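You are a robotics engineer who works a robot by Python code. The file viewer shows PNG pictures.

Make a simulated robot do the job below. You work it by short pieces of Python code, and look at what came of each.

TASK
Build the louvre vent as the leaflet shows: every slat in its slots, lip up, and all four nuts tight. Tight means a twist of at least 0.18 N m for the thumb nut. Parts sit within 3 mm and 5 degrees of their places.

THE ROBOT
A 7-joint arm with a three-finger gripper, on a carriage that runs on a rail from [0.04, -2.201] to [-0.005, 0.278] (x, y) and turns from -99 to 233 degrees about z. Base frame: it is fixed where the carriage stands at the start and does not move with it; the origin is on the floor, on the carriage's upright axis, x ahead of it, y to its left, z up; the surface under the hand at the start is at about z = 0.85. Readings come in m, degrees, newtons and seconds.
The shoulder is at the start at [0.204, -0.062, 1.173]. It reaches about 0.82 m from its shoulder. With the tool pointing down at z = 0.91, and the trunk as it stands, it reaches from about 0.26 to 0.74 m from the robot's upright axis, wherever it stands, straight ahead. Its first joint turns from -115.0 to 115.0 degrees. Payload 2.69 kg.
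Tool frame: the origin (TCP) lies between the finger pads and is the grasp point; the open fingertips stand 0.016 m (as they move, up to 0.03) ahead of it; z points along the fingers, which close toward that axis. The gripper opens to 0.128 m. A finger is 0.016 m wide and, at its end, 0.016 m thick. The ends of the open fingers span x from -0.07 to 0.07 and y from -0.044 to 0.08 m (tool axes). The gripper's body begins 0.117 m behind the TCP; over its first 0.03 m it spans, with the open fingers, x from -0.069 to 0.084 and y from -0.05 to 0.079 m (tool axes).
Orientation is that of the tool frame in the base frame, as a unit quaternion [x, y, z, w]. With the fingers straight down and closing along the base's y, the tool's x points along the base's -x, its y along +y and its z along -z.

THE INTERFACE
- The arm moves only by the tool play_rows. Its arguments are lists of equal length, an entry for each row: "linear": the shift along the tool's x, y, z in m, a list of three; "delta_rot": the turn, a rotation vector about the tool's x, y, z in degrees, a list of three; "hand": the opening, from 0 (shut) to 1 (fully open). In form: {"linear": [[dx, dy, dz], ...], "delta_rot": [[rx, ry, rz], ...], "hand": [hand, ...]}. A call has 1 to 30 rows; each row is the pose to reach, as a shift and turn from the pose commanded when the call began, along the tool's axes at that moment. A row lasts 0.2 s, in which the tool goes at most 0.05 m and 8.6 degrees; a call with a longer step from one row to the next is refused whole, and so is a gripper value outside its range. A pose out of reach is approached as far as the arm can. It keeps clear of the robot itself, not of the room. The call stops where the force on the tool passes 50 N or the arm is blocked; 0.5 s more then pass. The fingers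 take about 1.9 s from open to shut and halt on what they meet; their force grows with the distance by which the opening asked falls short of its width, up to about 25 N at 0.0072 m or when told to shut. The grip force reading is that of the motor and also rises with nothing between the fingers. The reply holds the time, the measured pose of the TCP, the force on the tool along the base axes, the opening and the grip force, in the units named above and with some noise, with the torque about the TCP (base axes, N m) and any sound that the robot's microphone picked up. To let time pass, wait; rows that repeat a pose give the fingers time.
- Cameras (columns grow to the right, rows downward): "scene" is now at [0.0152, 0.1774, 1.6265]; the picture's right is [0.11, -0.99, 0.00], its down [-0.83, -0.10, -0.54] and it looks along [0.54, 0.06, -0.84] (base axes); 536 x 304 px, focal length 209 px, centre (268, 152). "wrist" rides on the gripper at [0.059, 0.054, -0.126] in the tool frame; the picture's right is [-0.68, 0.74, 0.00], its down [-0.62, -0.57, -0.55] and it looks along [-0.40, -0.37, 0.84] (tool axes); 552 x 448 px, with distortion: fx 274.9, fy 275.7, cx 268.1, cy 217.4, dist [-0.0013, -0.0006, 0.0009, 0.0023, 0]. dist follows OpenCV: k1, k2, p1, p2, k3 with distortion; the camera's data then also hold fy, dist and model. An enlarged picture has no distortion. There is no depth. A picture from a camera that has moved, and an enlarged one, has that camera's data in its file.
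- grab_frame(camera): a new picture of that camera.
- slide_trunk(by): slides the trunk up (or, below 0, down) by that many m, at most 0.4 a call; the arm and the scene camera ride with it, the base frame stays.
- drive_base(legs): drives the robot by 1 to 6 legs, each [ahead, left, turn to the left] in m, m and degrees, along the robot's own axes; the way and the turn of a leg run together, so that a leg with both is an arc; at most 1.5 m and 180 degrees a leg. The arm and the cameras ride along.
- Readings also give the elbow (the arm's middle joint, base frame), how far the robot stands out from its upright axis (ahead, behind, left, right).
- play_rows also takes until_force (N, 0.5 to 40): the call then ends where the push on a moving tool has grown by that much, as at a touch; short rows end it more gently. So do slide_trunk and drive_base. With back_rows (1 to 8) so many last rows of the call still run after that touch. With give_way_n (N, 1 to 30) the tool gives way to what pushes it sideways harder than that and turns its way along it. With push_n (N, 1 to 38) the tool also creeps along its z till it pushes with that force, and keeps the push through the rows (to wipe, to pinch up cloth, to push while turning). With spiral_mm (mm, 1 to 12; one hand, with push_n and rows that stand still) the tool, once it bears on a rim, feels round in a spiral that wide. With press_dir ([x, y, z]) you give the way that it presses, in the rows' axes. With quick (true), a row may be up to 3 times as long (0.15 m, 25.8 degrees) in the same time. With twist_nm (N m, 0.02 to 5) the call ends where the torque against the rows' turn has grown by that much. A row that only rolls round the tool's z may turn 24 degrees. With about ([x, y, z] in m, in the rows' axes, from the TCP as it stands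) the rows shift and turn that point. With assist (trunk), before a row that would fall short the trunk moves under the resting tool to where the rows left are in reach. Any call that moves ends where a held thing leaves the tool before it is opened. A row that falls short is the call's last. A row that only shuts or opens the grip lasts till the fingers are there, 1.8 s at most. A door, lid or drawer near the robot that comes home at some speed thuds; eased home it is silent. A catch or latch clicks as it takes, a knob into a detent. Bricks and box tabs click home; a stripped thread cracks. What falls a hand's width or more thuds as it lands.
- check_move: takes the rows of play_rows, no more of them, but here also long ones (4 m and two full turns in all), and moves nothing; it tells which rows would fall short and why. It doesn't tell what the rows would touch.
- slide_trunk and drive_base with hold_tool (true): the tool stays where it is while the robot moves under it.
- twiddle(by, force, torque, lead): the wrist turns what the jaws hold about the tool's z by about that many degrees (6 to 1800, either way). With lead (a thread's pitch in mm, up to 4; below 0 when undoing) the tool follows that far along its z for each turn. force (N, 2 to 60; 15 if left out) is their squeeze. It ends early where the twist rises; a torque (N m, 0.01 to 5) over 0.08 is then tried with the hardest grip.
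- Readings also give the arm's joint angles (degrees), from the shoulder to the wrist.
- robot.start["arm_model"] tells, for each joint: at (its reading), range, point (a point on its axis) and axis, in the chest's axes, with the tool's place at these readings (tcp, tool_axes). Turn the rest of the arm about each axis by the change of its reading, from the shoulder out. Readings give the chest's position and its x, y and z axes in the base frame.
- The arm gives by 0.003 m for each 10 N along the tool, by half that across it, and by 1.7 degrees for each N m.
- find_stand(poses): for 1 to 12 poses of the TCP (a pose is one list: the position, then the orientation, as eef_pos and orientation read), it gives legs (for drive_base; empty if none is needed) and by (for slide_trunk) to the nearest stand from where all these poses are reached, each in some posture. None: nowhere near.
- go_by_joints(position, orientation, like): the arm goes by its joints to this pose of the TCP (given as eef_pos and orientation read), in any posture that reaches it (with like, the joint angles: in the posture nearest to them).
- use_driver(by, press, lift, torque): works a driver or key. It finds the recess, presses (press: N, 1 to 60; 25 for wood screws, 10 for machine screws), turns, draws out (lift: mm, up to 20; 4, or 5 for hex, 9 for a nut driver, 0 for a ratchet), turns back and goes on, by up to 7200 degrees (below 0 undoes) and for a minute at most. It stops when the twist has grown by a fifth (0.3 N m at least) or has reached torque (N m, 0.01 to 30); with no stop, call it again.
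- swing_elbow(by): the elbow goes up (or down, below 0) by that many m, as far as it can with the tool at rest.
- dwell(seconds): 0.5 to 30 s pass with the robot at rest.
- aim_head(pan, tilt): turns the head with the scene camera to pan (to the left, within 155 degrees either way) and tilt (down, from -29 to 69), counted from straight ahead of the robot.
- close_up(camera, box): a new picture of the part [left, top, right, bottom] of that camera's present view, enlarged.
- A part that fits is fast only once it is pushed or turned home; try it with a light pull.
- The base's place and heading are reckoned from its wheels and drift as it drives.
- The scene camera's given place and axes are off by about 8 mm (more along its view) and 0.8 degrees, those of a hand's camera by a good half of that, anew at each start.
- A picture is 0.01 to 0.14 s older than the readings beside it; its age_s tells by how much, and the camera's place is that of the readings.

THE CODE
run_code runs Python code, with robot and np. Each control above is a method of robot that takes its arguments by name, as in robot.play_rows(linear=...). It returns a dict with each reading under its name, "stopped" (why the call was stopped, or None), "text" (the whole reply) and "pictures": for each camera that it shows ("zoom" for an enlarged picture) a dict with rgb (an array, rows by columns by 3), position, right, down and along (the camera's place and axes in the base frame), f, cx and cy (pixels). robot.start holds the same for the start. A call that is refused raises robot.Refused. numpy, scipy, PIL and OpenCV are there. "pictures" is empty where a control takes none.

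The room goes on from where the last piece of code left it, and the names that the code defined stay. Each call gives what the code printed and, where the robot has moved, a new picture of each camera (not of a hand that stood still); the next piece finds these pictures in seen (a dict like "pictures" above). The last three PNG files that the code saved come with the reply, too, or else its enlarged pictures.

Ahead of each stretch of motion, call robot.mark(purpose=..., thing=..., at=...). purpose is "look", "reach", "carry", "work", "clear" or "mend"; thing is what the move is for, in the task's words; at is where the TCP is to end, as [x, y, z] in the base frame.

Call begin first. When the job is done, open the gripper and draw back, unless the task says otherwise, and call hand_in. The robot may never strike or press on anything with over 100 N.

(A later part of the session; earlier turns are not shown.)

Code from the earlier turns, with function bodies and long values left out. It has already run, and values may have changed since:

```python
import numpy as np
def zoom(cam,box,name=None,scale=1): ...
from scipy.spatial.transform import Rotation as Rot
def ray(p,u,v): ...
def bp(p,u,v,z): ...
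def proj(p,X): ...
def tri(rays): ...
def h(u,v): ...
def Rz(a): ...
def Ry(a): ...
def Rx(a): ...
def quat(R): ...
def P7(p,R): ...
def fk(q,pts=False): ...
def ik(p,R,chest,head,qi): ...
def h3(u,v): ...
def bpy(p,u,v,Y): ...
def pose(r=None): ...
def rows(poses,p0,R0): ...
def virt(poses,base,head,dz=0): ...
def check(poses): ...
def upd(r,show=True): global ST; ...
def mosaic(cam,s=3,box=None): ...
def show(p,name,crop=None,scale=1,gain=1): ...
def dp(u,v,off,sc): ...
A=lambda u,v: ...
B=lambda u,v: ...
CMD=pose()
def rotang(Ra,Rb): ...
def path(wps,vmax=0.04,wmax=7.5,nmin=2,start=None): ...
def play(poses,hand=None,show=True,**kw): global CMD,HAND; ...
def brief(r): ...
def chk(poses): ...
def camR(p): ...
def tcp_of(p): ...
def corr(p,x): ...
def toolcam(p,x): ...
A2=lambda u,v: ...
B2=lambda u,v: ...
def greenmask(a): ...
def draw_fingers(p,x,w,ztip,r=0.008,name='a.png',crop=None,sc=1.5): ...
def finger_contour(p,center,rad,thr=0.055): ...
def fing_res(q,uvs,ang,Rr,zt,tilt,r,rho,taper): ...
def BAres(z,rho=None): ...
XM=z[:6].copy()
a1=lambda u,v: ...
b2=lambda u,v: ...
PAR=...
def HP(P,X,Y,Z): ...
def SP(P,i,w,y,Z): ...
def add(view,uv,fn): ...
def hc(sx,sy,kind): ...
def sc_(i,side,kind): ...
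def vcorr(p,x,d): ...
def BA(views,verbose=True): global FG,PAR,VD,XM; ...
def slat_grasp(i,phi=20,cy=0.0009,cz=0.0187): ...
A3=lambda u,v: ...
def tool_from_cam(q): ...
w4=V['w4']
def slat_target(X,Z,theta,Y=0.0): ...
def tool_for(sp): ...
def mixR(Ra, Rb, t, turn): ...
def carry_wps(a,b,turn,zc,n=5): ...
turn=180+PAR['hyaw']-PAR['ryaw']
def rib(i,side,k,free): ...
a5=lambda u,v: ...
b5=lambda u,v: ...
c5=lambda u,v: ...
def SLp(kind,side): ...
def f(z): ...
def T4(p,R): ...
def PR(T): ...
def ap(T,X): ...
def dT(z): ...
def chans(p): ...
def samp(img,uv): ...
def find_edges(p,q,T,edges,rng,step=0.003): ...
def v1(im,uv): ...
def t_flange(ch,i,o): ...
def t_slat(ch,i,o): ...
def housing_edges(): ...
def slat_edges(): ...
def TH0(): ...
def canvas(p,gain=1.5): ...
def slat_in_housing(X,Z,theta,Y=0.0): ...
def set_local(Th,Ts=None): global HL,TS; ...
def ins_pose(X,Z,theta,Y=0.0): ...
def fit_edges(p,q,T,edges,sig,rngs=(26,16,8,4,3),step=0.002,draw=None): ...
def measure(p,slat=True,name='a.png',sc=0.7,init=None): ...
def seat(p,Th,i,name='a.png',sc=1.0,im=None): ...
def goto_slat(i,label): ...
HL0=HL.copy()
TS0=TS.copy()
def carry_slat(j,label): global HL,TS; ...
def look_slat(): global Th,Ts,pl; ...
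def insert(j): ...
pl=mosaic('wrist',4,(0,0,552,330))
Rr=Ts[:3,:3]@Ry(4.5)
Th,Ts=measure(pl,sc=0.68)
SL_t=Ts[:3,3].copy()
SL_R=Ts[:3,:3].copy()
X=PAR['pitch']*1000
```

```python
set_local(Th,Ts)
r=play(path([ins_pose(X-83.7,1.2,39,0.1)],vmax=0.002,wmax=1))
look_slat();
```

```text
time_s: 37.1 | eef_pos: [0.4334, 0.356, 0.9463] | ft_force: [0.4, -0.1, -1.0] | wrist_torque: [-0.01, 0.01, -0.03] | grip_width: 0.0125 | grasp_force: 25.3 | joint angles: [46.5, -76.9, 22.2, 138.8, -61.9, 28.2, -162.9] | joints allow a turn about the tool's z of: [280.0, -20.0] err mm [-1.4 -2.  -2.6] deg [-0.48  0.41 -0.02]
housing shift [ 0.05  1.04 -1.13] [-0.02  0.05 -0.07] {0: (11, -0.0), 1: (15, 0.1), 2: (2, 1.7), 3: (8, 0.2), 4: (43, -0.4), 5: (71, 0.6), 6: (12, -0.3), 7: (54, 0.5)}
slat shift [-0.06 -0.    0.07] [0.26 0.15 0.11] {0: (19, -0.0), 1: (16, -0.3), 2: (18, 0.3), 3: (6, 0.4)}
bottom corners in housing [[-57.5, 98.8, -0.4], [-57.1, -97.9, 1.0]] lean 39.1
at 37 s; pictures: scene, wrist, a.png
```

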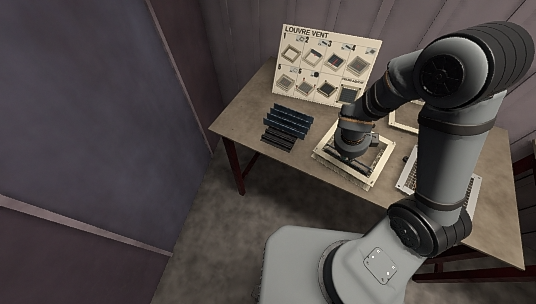

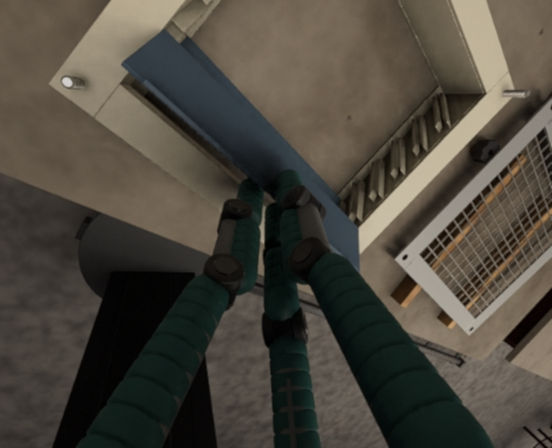

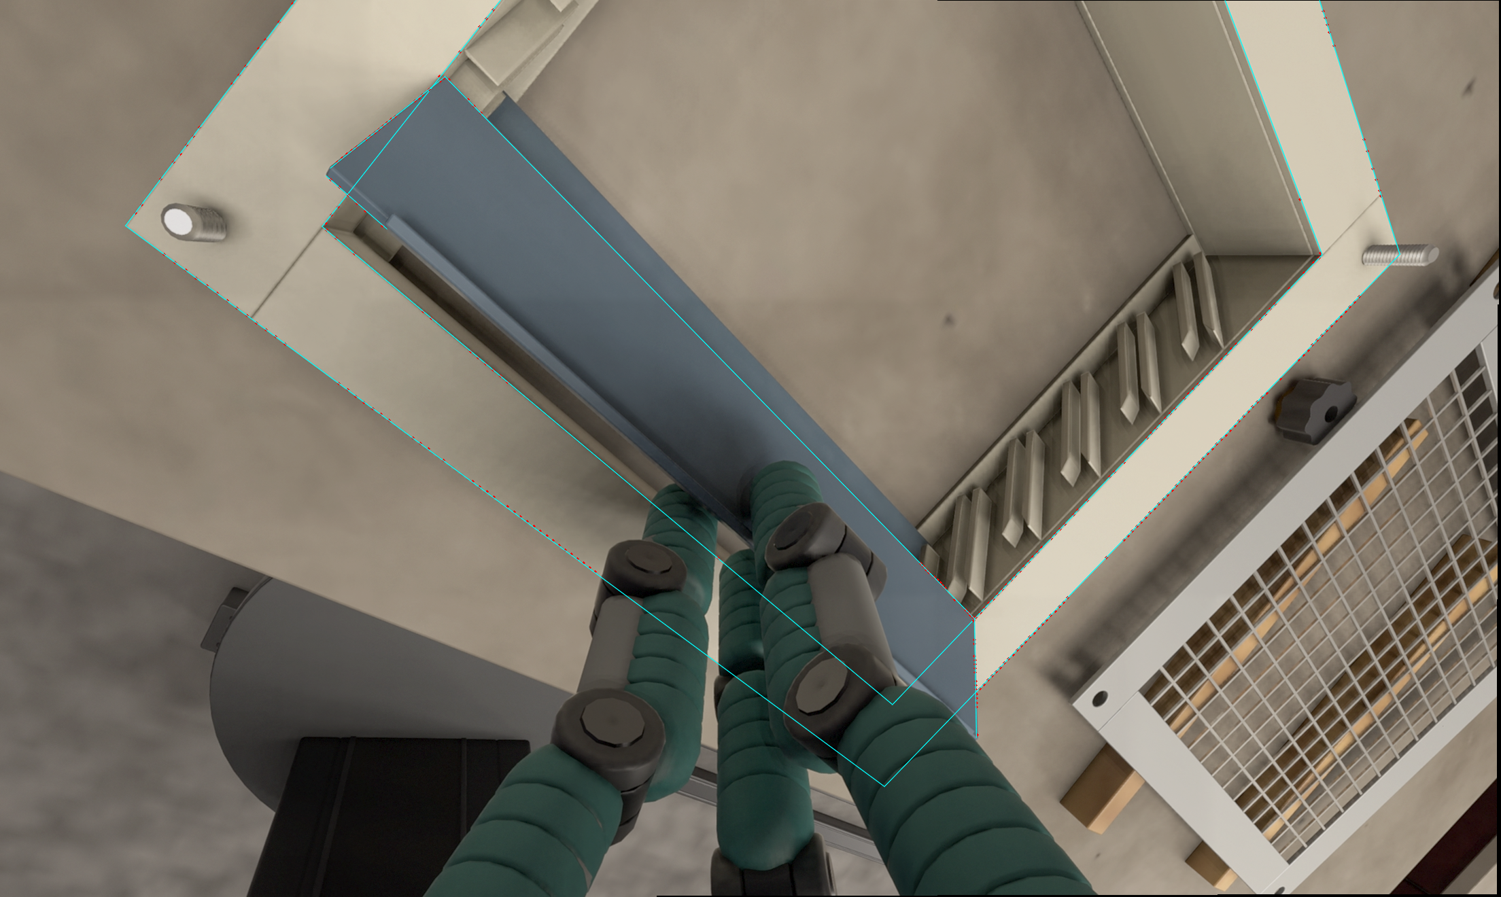

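```python
set_local(Th,Ts)
r=play(path([ins_pose(X-80.3,-4.2,39,0.0)],vmax=0.002,wmax=1))
look_slat();
```

```text
time_s: 38.2 | eef_pos: [0.4374, 0.355, 0.9432] | ft_force: [0.0, -0.4, -0.2] | wrist_torque: [0.01, 0.02, 0.02] | grip_width: 0.0125 | grasp_force: 24.4 | joint angles: [48.0, -77.4, 23.4, 138.2, -63.7, 26.9, -161.1] | joints allow a turn about the tool's z of: [260.0, -20.0] err mm [-1.1 -1.6 -1.3] deg [-0.07  0.32  0.05]
housing shift [ 1.22  0.1  -0.14] [-0.15  0.02  0.01] {0: (39, 0.7), 1: (17, 0.4), 2: (20, 0.9), 3: (10, 0.3), 4: (45, -0.4), 5: (75, 0.6), 6: (14, -0.1), 7: (46, 0.5)}
slat shift [ 0.87 -2.56  2.03] [-7.15 -1.38 -0.85] {0: (13, -0.2), 1: (4, -5.0), 2: (69, 0.1), 3: (5, 0.1)}
bottom corners in housing [[-49.6, 98.8, -5.3], [-50.4, -97.8, -0.4]] lean 46.5
at 38 s; pictures: scene, wrist, a.png
```

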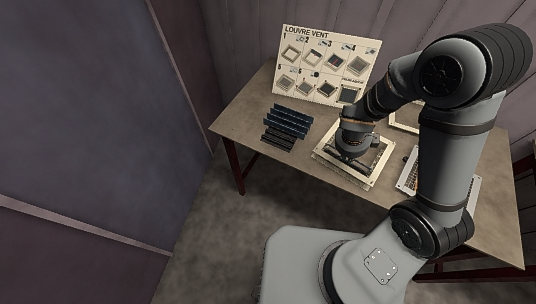

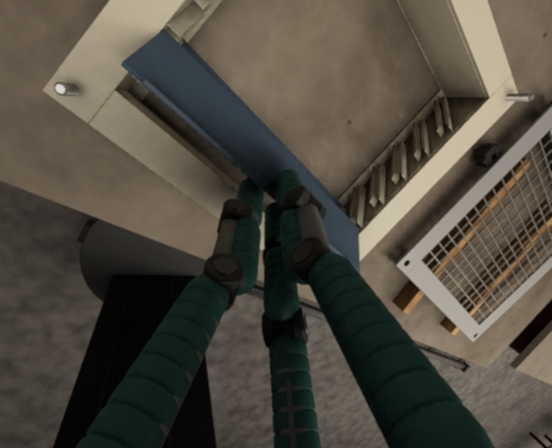

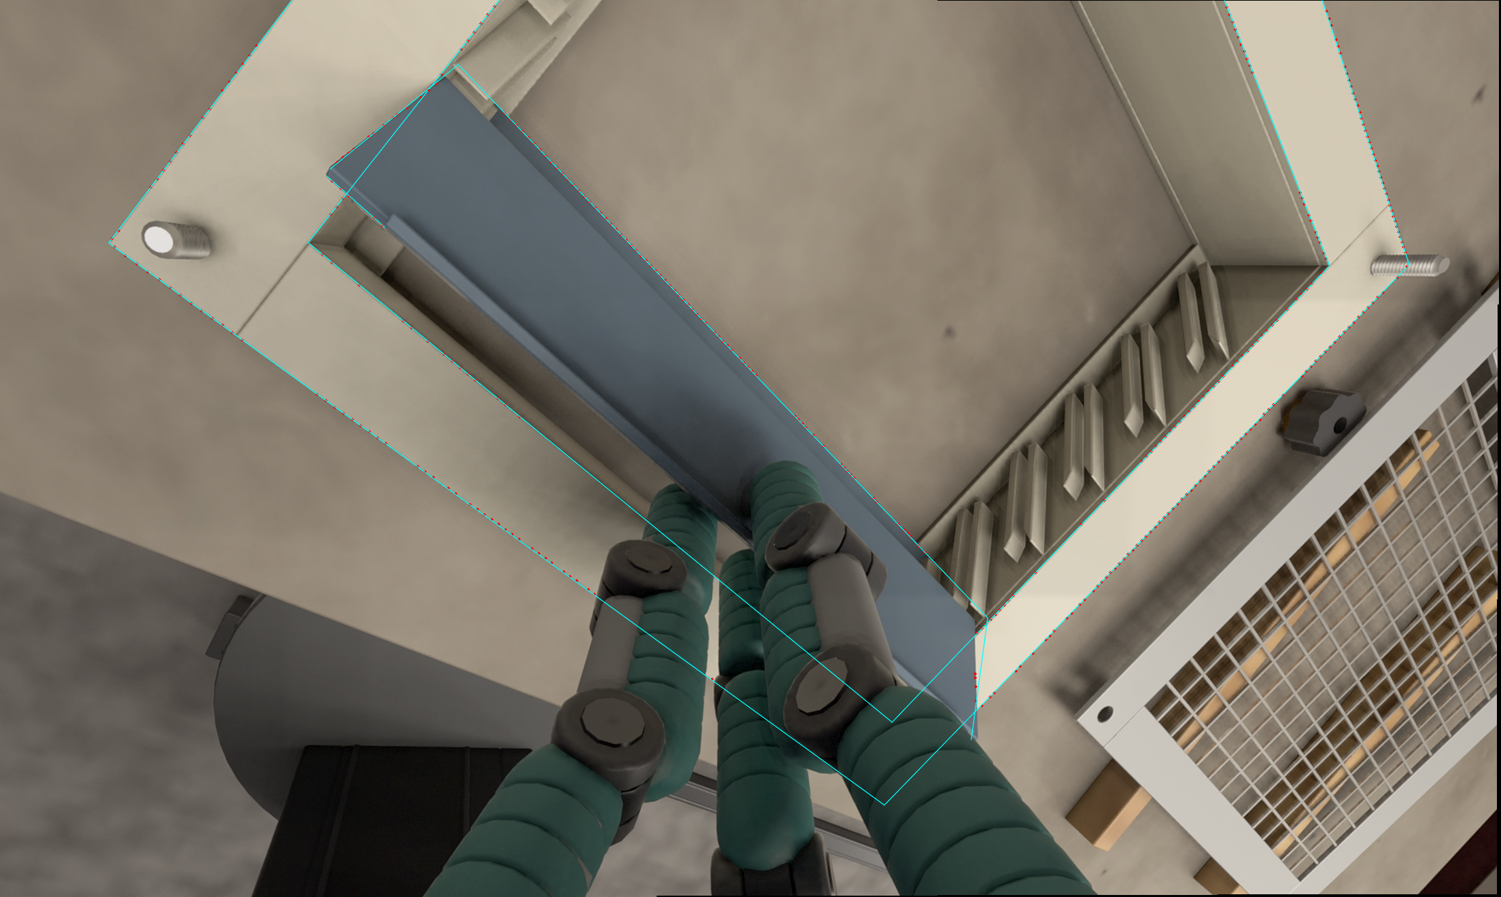

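```python
Ts=TS.copy();rel=np.linalg.inv(Th)@Ts
print((ap(rel,[(SLp('bn',k)+SLp('bf',k))/2 for k in(1,-1)])*1000).round(1))
def slat_edges():
    L=PAR['sl']/2;xl=L-PAR['lipin'];H=PAR['stop']-PAR['sbot'];t=PAR['st']
    return [(SLp('tn',1),SLp('bn',1),(-1,0,0),'blue',t_slat),(SLp('tn',-1),SLp('bn',-1),(1,0,0),'blue',t_slat),((L,t,H),(L-0.014,t,H),(0,0,-1),'blue',t_slat),((L,0,0),(xl,0,0),(0,1,0),'blue',t_slat),((-L,t,H),(-L+0.022,t,H),(0,0,-1),'blue',t_slat)]
set_local(Th,Ts)
r=play(path([ins_pose(X-76.1,-9.3,39),ins_pose(X-69.6,-16.8,39)],vmax=0.004,wmax=3),until_force=4)
p=mosaic('wrist',3,(100,0,420,290));show(p,'a.png',None,1.2,1.5)
```

```text
[[-53.5  99.   -3. ]
 [-53.1 -97.7  -4.2]]
time_s: 40.1 | eef_pos: [0.4476, 0.3543, 0.9291] | ft_force: [-0.2, -0.3, -1.3] | wrist_torque: [-0.03, 0.05, 0.03] | grip_width: 0.0125 | grasp_force: 24.8 | joint angles: [49.0, -76.8, 27.4, 135.7, -66.3, 26.3, -159.2] | joints allow a turn about the tool's z of: [250.0, -30.0] err mm [-1.3 -0.2 -2.2] deg [-0.62  0.38 -0.43]
at 40 s; pictures: scene, wrist, a.png
```

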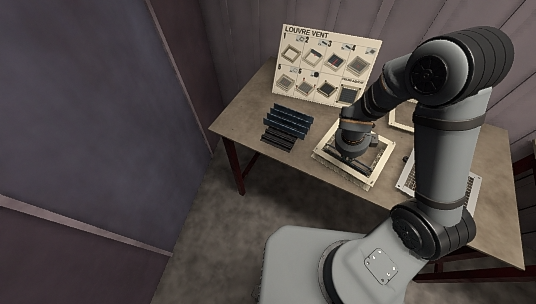

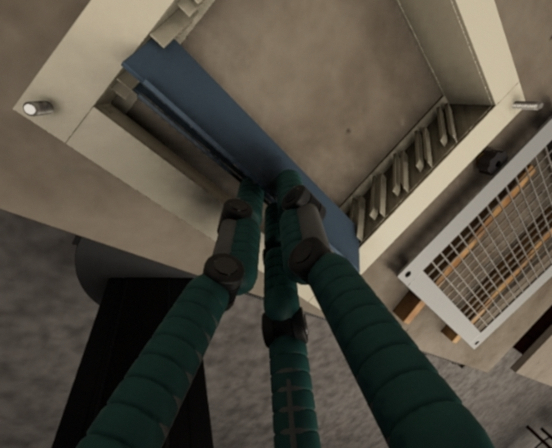

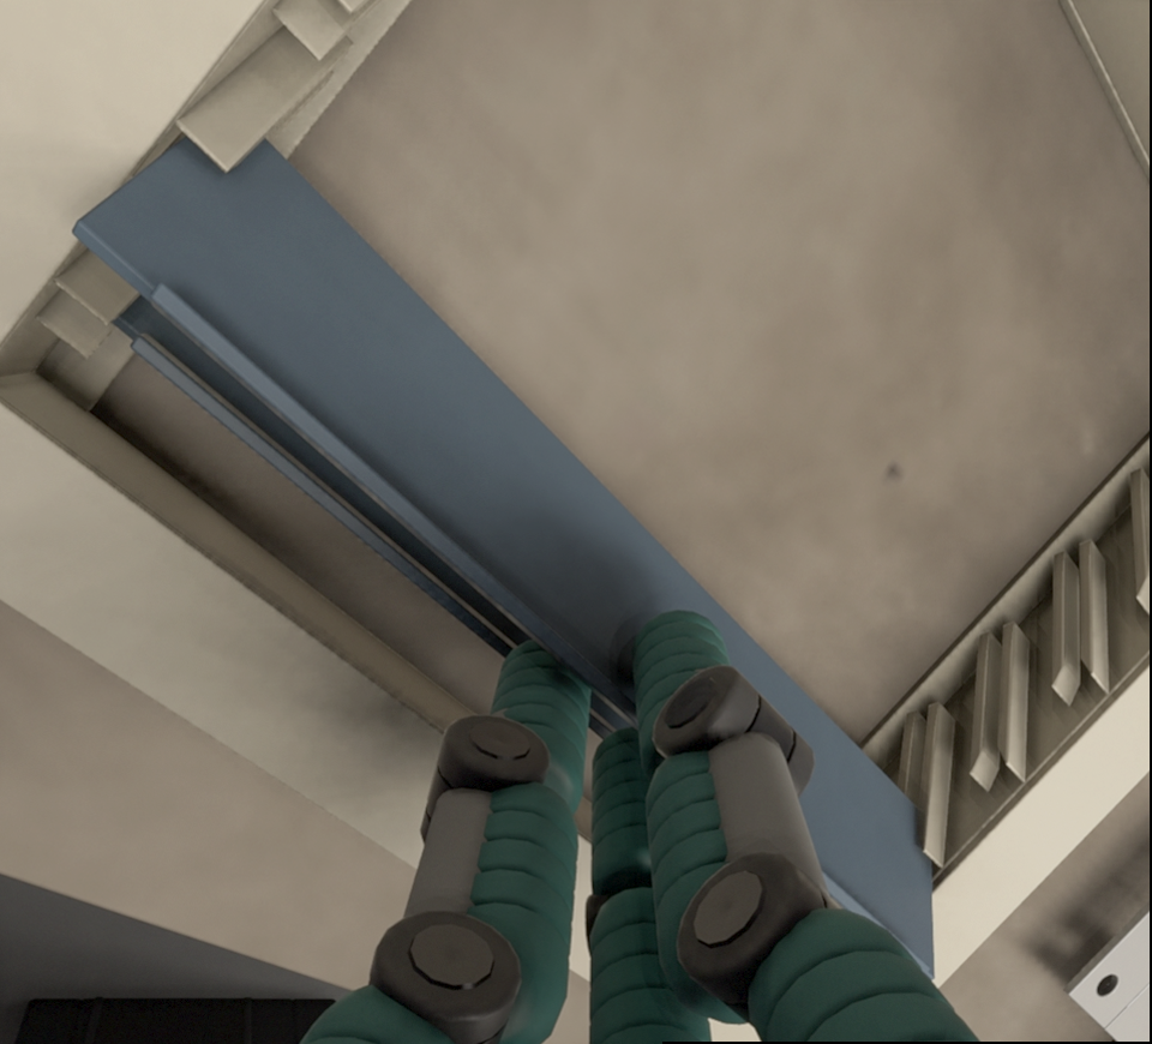

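```python
def release(j,label):
    robot.mark(purpose='clear',thing=label,at=(CMD[0]-CMD[1][:,2]*0.03).tolist())
    r=play([CMD],hand=0.2)
    p=mosaic('wrist',3,(0,0,552,290))
    Th2,_=measure(p,slat=False,name=None)
    seat(p,Th2,j,sc=0.9);return Th2
Th2=release(1,'second slat')
# re-anchor the tracked command on the readings since the stop
errs=np.array([[0.7,-1.2,-2.2],[-0.7,-2,-3],[-1.4,-2,-2.6],[-1.1,-1.6,-1.3],[-1.3,-0.2,-2.2]]).mean(0)/1000
CMD=(CMD[0]+errs-np.array([0.0001,0.0004,0.0003]),Rot.from_rotvec([-0.37,0.35,-0.18],degrees=True).as_matrix()@CMD[1])
print((T4(*CMD)@Th2)[:3,3],Rot.from_matrix((T4(*CMD)@Th2)[:3,:3]).as_rotvec(degrees=True))
```

```text
time_s: 40.9 | eef_pos: [0.4474, 0.3541, 0.9293] | ft_force: [-0.5, -0.3, 0.0] | mean force: [-0.05, -0.06, -0.56] | wrist_torque: [0.01, 0.01, -0.02] | grip_width: 0.0255 | grasp_force: 0.0 | joint angles: [49.0, -76.8, 27.4, 135.7, -66.3, 26.3, -159.2] | joints allow a turn about the tool's z of: [250.0, -30.0] err mm [-1.5 -0.4 -2. ] deg [-0.55  0.3  -0.41]
housing shift [-0.58  1.11  0.15] [-0.14  0.03  0.03] {0: (34, 0.6), 1: (20, 0.3), 2: (16, 0.7), 3: (12, 0.2), 4: (51, -0.4), 5: (52, 0.6), 6: (25, -0.1), 7: (24, 0.3)}
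slat 1 depth vs home mm -0.36 roll -0.02 {0: (84, -0.0)}
[0.526  0.3402 0.894 ] [ 0.0927  0.2681 -9.5352]
at 41 s; pictures: scene, wrist, a.png
```

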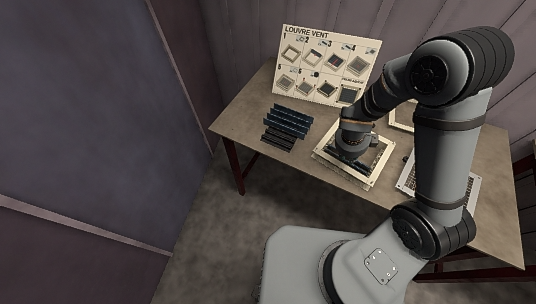

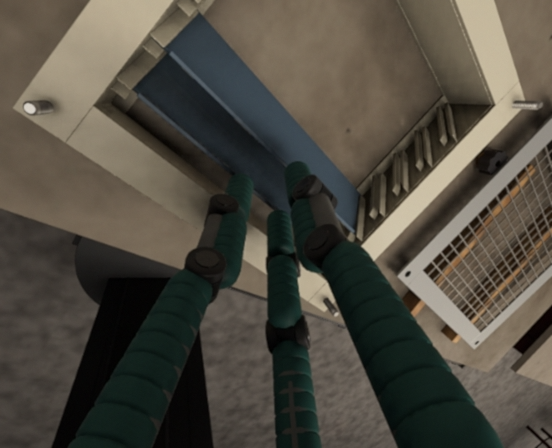

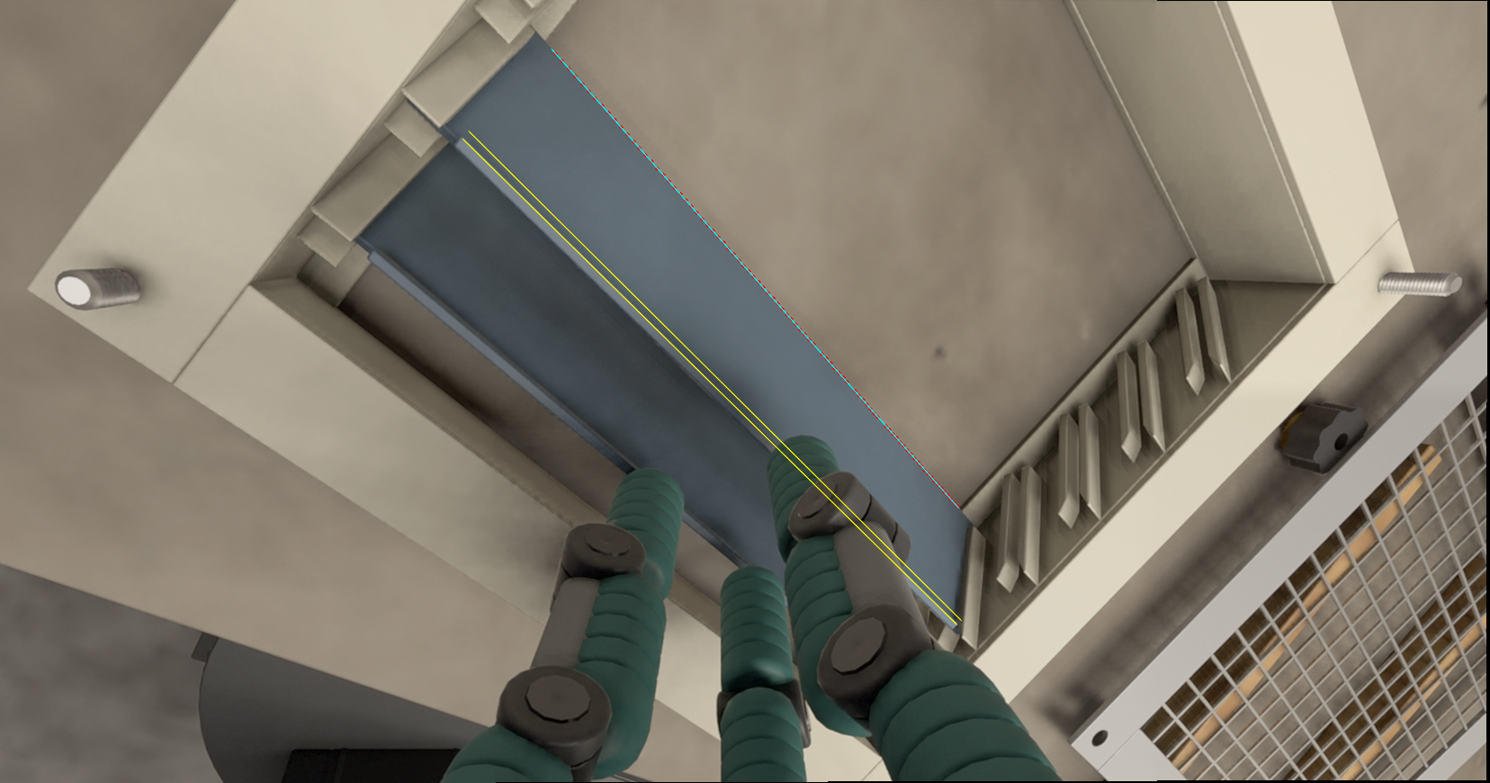

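```python
SL_t,SL_R=TS0[:3,3].copy(),TS0[:3,:3].copy()
def rackfit(p,draw=None):
    T,z,info=fit_edges(p,toolcam(p,XM),TS0,slat_edges(),[.003,.0004,.001,.01,.003,.003],step=0.001,rngs=(16,8,4,3),draw=draw)
    return T,z,info
T,z4,info=rackfit(w4);print('bias',(z4[:3]*1000).round(2),np.degrees(z4[3:]).round(2),info)
goto_slat(2,'third slat')
```

```text
bias [-0.08 -0.21  0.15] [-0.88  0.13  0.03] {0: (29, -0.1), 1: (26, -0.2), 2: (7, 0.5), 3: (5, 0.4), 4: (10, 0.2)}
every row is in reach
27
time_s: 46.8 | eef_pos: [0.4808, 0.6373, 0.9158] | ft_force: [1.3, 0.1, -0.7] | wrist_torque: [0.0, 0.04, -0.01] | grip_width: 0.0255 | grasp_force: 0.0 | joint angles: [32.3, -76.3, 51.7, 83.5, -41.4, 46.3, -15.4] | joints allow a turn about the tool's z of: [220.0, -170.0] err mm [-0.6 -0.4 -0.3] deg [-0.11 -0.28  0.13]
slat in tool [ 1.8  0.1 21.8] [-1.14 -0.25 -0.03] {0: (19, -0.1), 1: (4, -0.2), 2: (6, 1.1), 3: (5, 0.3), 4: (9, 0.0)}
at 47 s; pictures: scene, wrist, a.png
```

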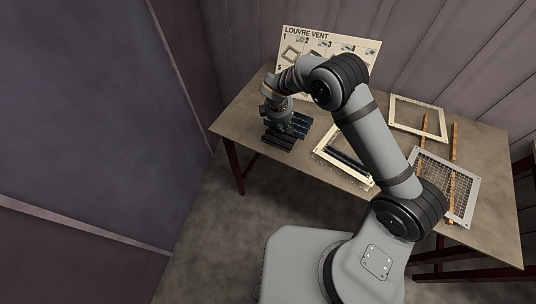

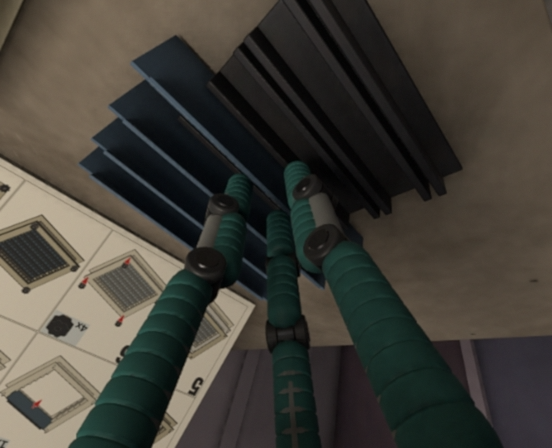

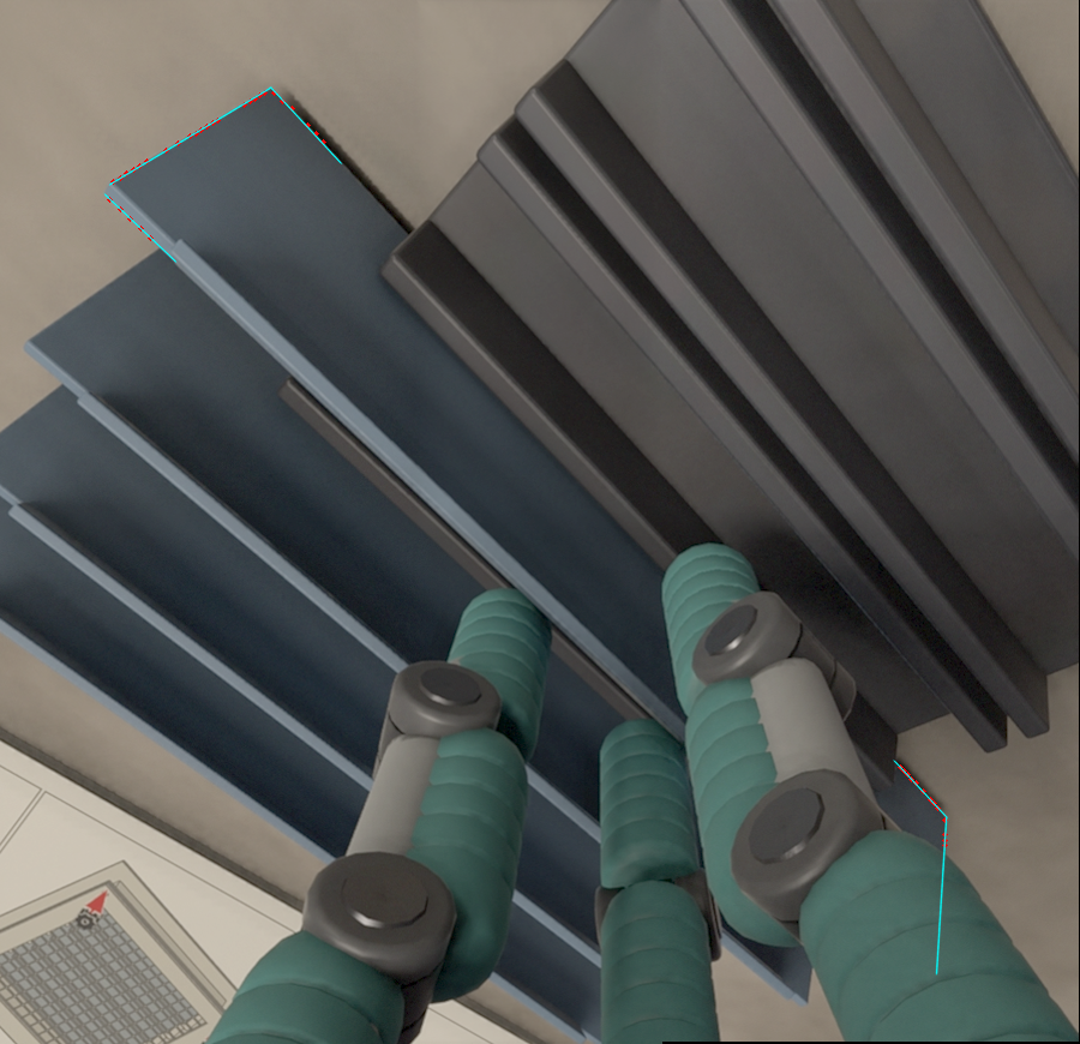

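```python
def carry_slat(j,label,adj=(0,0,0)):
    global HL,TS,SL_t,SL_R
    r=play([(CMD[0]+CMD[1]@np.array(adj)/1000,CMD[1])]*2,hand=0.0)
    if not 0.010<r['grip_width']<0.015: print('odd grip');return
    p=mosaic('wrist',4,(100,20,372,310));T,z,info=rackfit(p);T=TS0@dT(z-z4);print('in hand',(T[:3,3]*1000).round(2),np.degrees(z[3:]-z4[3:]).round(2),info)
    X=j*PAR['pitch']*1000;TS=T;HL=HL0.copy();SL_t,SL_R=T[:3,3].copy(),T[:3,:3].copy()
    e=ins_pose(X-85.5,3.2,39);hv=ins_pose(X-102,24,39)
    l1=(CMD[0]+[0,0,0.025],CMD[1]);lift=(CMD[0]+[0,0,0.06],CMD[1])
    wps=[l1,lift]+carry_wps(lift,hv,turn,0.985)+[hv]
    c=chk(wps+[e,ins_pose(X-69.6,-16.8,39)]);print(c)
    if c!='every row is in reach': return
    robot.mark(purpose='carry',thing=label,at=ins_pose(X-69.6,-16.8,39)[0].tolist())
    pp=path(wps,vmax=0.028,wmax=8)+path([e],vmax=0.007,start=hv);print(len(pp))
    r=play(pp)
    return look_slat()
carry_slat(2,'third slat',(0,-0.8,1.2));
```

```text
time_s: 47.7 | eef_pos: [0.4814, 0.6377, 0.9152] | ft_force: [-1.8, 0.1, -0.5] | wrist_torque: [0.02, 0.07, -0.01] | grip_width: 0.0129 | grasp_force: 17.6 | joint angles: [32.2, -76.1, 51.9, 83.3, -41.3, 46.3, -15.5] | joints allow a turn about the tool's z of: [220.0, -170.0] err mm [-1.1 -0.1 -0. ] deg [-0.11 -0.28  0.13]
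in hand [ 2.24  1.57 19.16] [ 0.39 -0.18  0.11] {0: (29, -0.0), 1: (21, -0.1), 2: (5, 1.1), 3: (6, 0.3), 4: (10, 0.1)}
every row is in reach
32
time_s: 54.1 | eef_pos: [0.455, 0.3506, 0.9526] | ft_force: [-0.1, -0.2, 0.6] | wrist_torque: [0.0, 0.0, 0.04] | grip_width: 0.0125 | grasp_force: 25.0 | joint angles: [51.1, -75.8, 20.4, 140.3, -74.1, 21.6, -153.7] | joints allow a turn about the tool's z of: [210.0, -30.0] err mm [ 0.3  0.7 -0. ] deg [-0.16  0.04 -0.07]
time_s: 54.8 | eef_pos: [0.4583, 0.3498, 0.9489] | ft_force: [1.0, 0.9, -0.5] | wrist_torque: [0.02, 0.04, 0.0] | grip_width: 0.0125 | grasp_force: 24.5 | joint angles: [52.0, -76.2, 22.0, 139.2, -75.5, 21.2, -152.5] | joints allow a turn about the tool's z of: [200.0, -30.0] err mm [-0.2  0.6  1.1] deg [-0.14  0.06 -0.15]
housing shift [-0.31  1.29  0.13] [ 0.03 -0.04 -0.05] {0: (49, 0.5), 1: (21, 0.0), 2: (20, 1.1), 3: (21, 0.0), 4: (56, -0.3), 5: (75, 0.7), 6: (36, 0.2), 7: (25, 0.4)}
slat shift [-0.26  0.02 -0.19] [ 0.07  0.12 -0.03] {0: (21, 0.0), 1: (13, -0.0), 2: (6, 0.2), 3: (4, 0.3), 4: (3, 0.6)}
bottom corners in housing [[-31.6, 98.7, 3.1], [-31.5, -97.9, 3.8]] lean 39.2
at 55 s; pictures: scene, wrist, a.png
```

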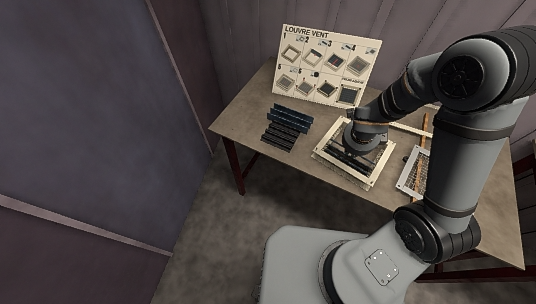

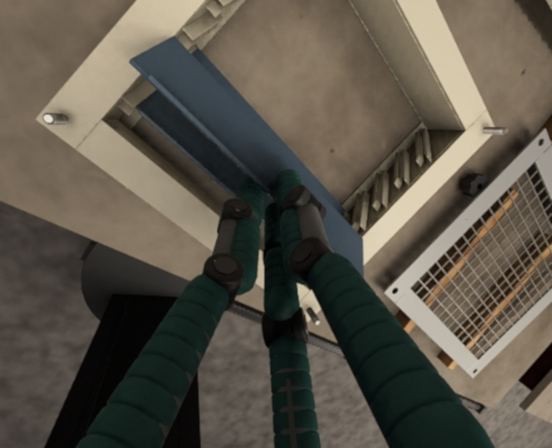

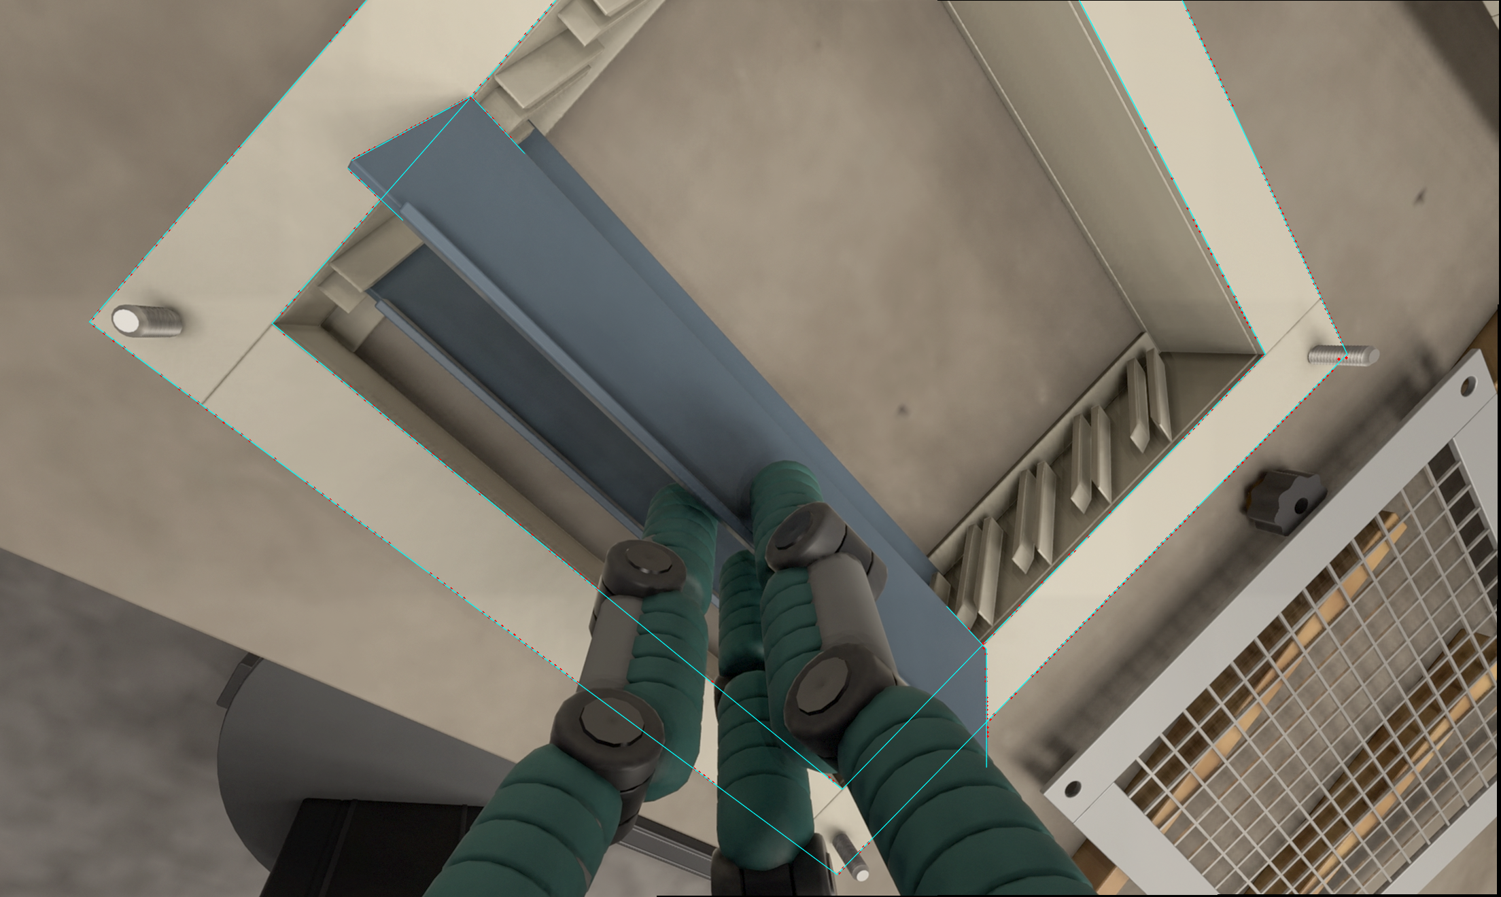

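```python
def slat_moved():
    p=zoom('wrist',[105,20,197,95])
    E=[slat_edges()[0],slat_edges()[3]]
    T,z,info=fit_edges(p,toolcam(p,XM),TS,E,[1e-5,1e-5,1e-5,1e-5,.05,1e-5],step=0.001,rngs=(30,16,8,4))
    print('roll in hand',np.degrees(z[4]).round(2),info);return abs(np.degrees(z[4]))>0.7
def insert(j,Y=-0.15):
    set_local(Th,Ts);X=j*PAR['pitch']*1000
    r=play(path([ins_pose(X-80.3,-3.8,39,Y)],vmax=0.003,wmax=2))
    if not slat_moved():
        r=play(path([ins_pose(X-76.1,-9.3,39,Y),ins_pose(X-69.6,-16.8,39,Y)],vmax=0.005,wmax=3),until_force=4)
    p=mosaic('wrist',3,(100,0,420,290));show(p,'a.png',None,1.0,1.5)
    return r
r=insert(2)
```

```text
time_s: 56.1 | eef_pos: [0.4636, 0.3492, 0.9404] | ft_force: [-0.4, 0.1, -0.1] | wrist_torque: [0.02, 0.04, -0.02] | grip_width: 0.0125 | grasp_force: 25.2 | joint angles: [60.7, -84.2, 27.2, 133.4, -73.8, 20.7, -154.5] | joints allow a turn about the tool's z of: [190.0, -40.0] err mm [ 0.2  1.5 -0.3] deg [-0.11  0.12 -0.09]
roll in hand 0.12 {0: (29, -0.1), 1: (6, 0.2)}
time_s: 57.6 | eef_pos: [0.4731, 0.3461, 0.927] | ft_force: [-1.0, 0.2, -1.9] | wrist_torque: [-0.01, 0.14, 0.09] | grip_width: 0.0125 | grasp_force: 24.8 | joint angles: [62.8, -84.4, 31.1, 130.4, -76.7, 19.6, -152.7] | joints allow a turn about the tool's z of: [160.0, -60.0] err mm [-0.8  0.1 -0.6] deg [0.04 0.28 0.03]
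at 58 s; pictures: scene, wrist, a.png
```

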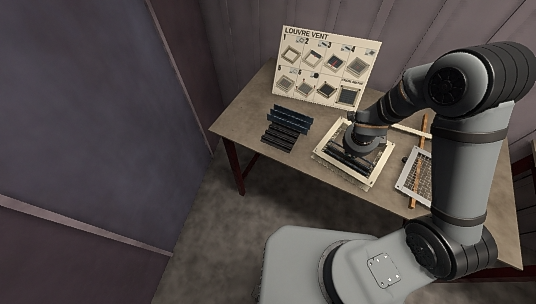

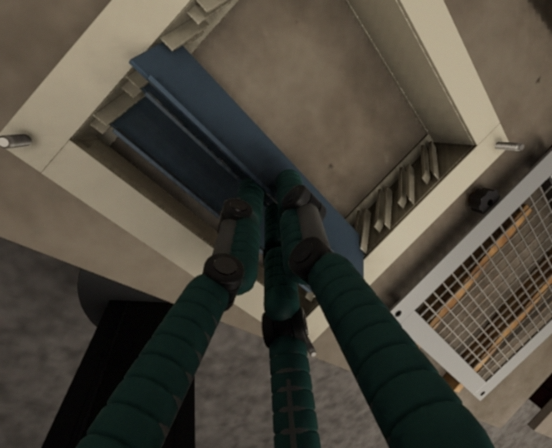

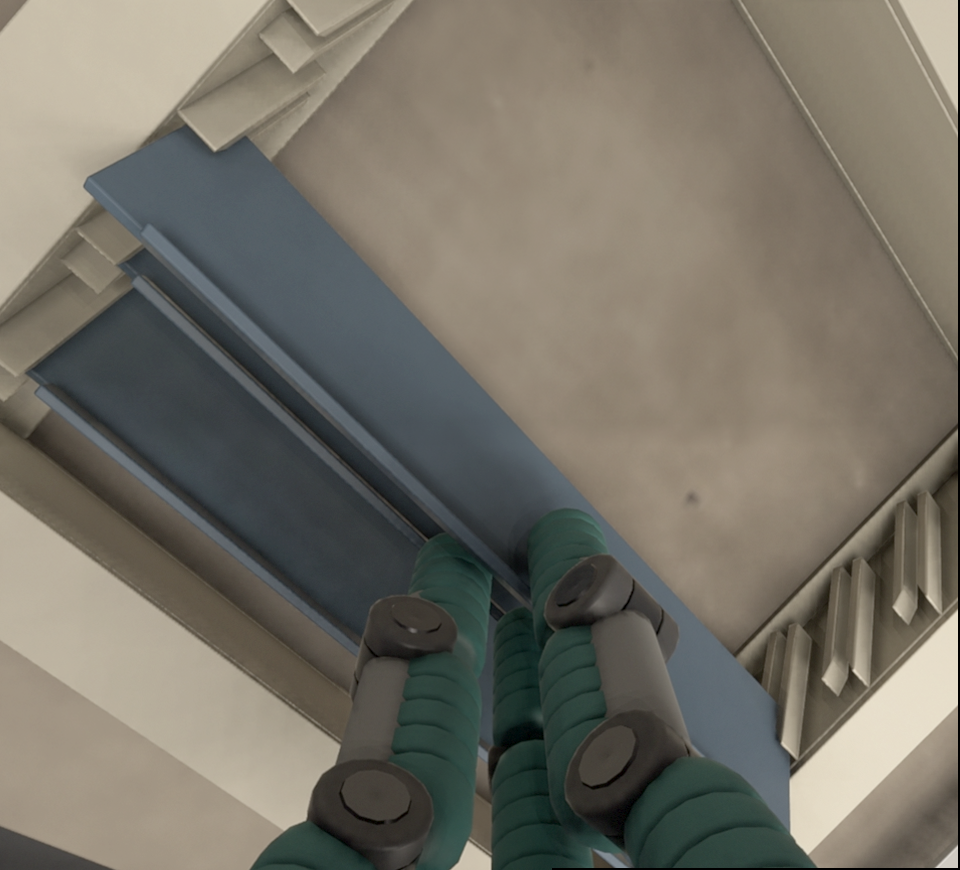

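```python
Th2=release(2,'third slat')
print((T4(*CMD)@Th2)[:3,3],Rot.from_matrix((T4(*CMD)@Th2)[:3,:3]).as_rotvec(degrees=True))
```

```text
time_s: 58.1 | eef_pos: [0.4732, 0.3463, 0.9271] | ft_force: [-0.6, -0.1, 0.0] | mean force: [-0.54, -0.17, -0.82] | wrist_torque: [0.01, -0.02, 0.0] | grip_width: 0.0255 | grasp_force: 0.1 | joint angles: [64.1, -86.0, 31.3, 130.0, -77.9, 19.7, -151.4] | joints allow a turn about the tool's z of: [160.0, -60.0] err mm [-0.7  0.3 -0.5] deg [ 0.34 -0.24  0.  ]
housing shift [ 0.3   1.8  -0.19] [-0.06  0.06  0.04] {0: (59, 0.5), 1: (23, 0.5), 2: (36, 0.8), 3: (21, 0.2), 4: (36, 0.0), 5: (50, 0.6), 6: (48, 0.4), 7: (25, 0.3)}
slat 2 depth vs home mm -0.47 roll 0.08 {0: (84, -0.0)}
[0.5251 0.3397 0.8943] [-0.3094  0.2714 -9.6674]
at 58 s; pictures: scene, wrist, a.png
```

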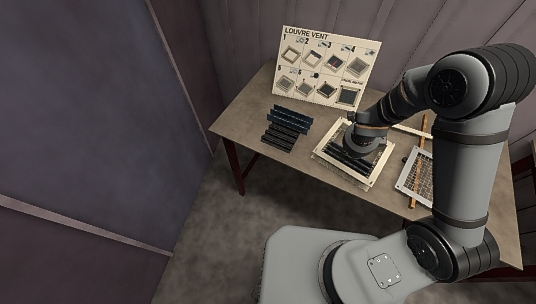

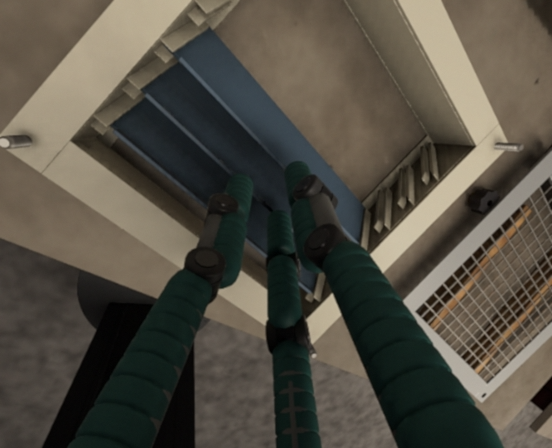

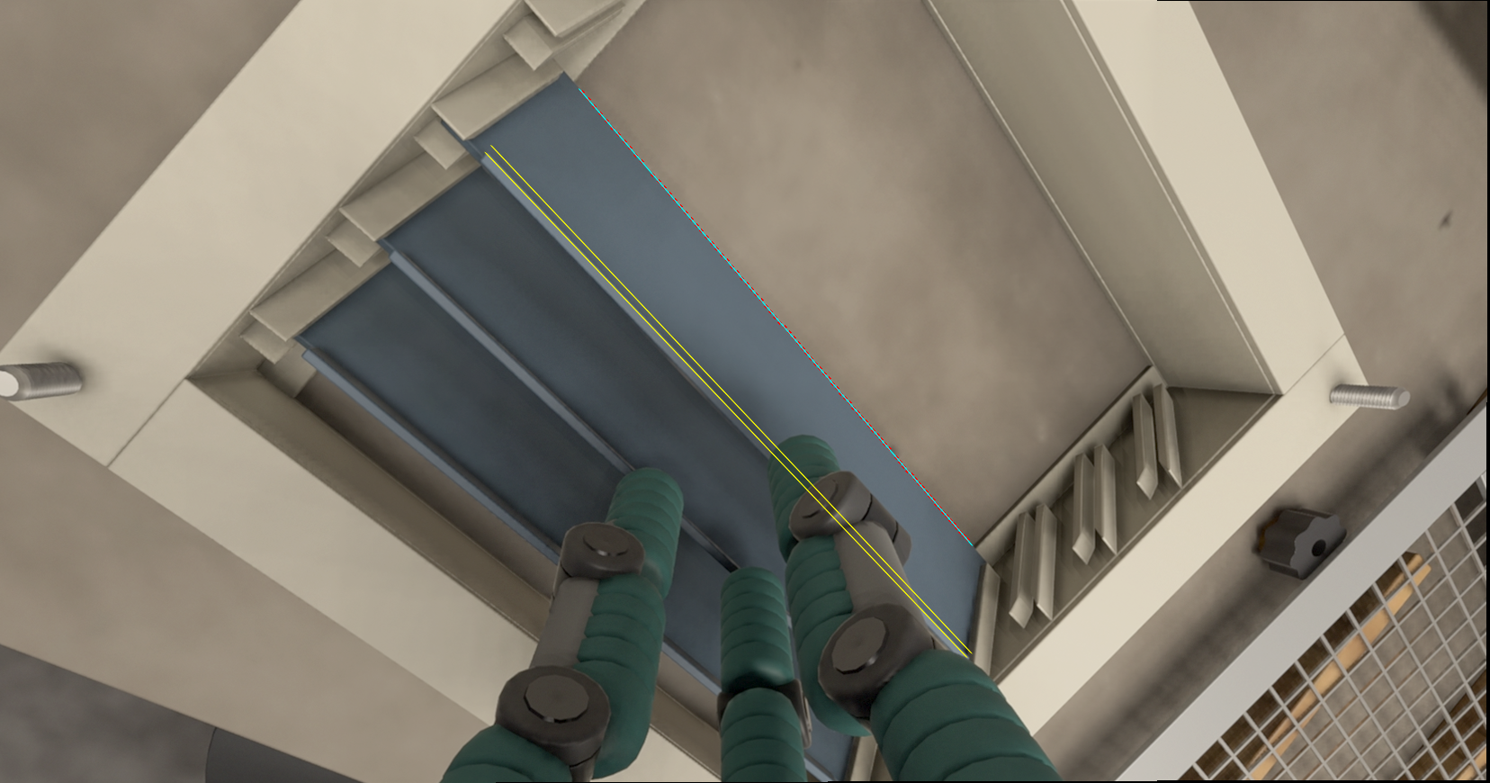

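```python
def goto_slat(i,label):
    g=slat_grasp(i,cy=0.0021,cz=0.0177)
    up=(CMD[0]-CMD[1][:,2]*0.03,CMD[1])
    pre=(g[0]-g[1][:,2]*0.045,g[1])
    wps=[up]+carry_wps(up,pre,-turn,0.972)+[pre]
    c=chk(wps+[g,(g[0]+[0,0,0.06],g[1])]);print(c)
    if c!='every row is in reach': return False
    robot.mark(purpose='reach',thing=label,at=g[0].tolist())
    pp=path(wps+[g],vmax=0.022,wmax=8);print(len(pp))
    r=play(pp,hand=0.2)
    p=mosaic('wrist',3,(100,10,400,300));im=canvas(p,1.8)
    T,z,info=fit_edges(p,toolcam(p,XM),T4((0.0009,0.0018,0.019),Rx(-20)),slat_edges(),[.003,.002,.002,.01,.005,.005],step=0.0015,rngs=(16,8,4,3),draw=im)
    print('slat in tool',(T[:3,3]*1000).round(1),np.degrees(z[3:]).round(2),info);show(im,'a.png',None,0.9)
    return True
goto_slat(3,'fourth slat')
```

```text
every row is in reach
27
time_s: 64.0 | eef_pos: [0.5154, 0.639, 0.9157] | ft_force: [-0.5, 0.5, 0.3] | wrist_torque: [-0.01, 0.0, -0.01] | grip_width: 0.0255 | grasp_force: 0.1 | joint angles: [31.0, -70.9, 54.4, 77.9, -39.8, 47.6, -21.9] | joints allow a turn about the tool's z of: [220.0, -160.0] err mm [-0.7  0.6  0.4] deg [-0.17 -0.21 -0.04]
slat in tool [ 2.6  1.3 21.2] [-1.26 -0.21 -0.1 ] {0: (19, -0.1), 1: (5, -0.1), 2: (6, 0.8), 3: (4, 0.4), 4: (8, 0.1)}
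at 64 s; pictures: scene, wrist, a.png
```

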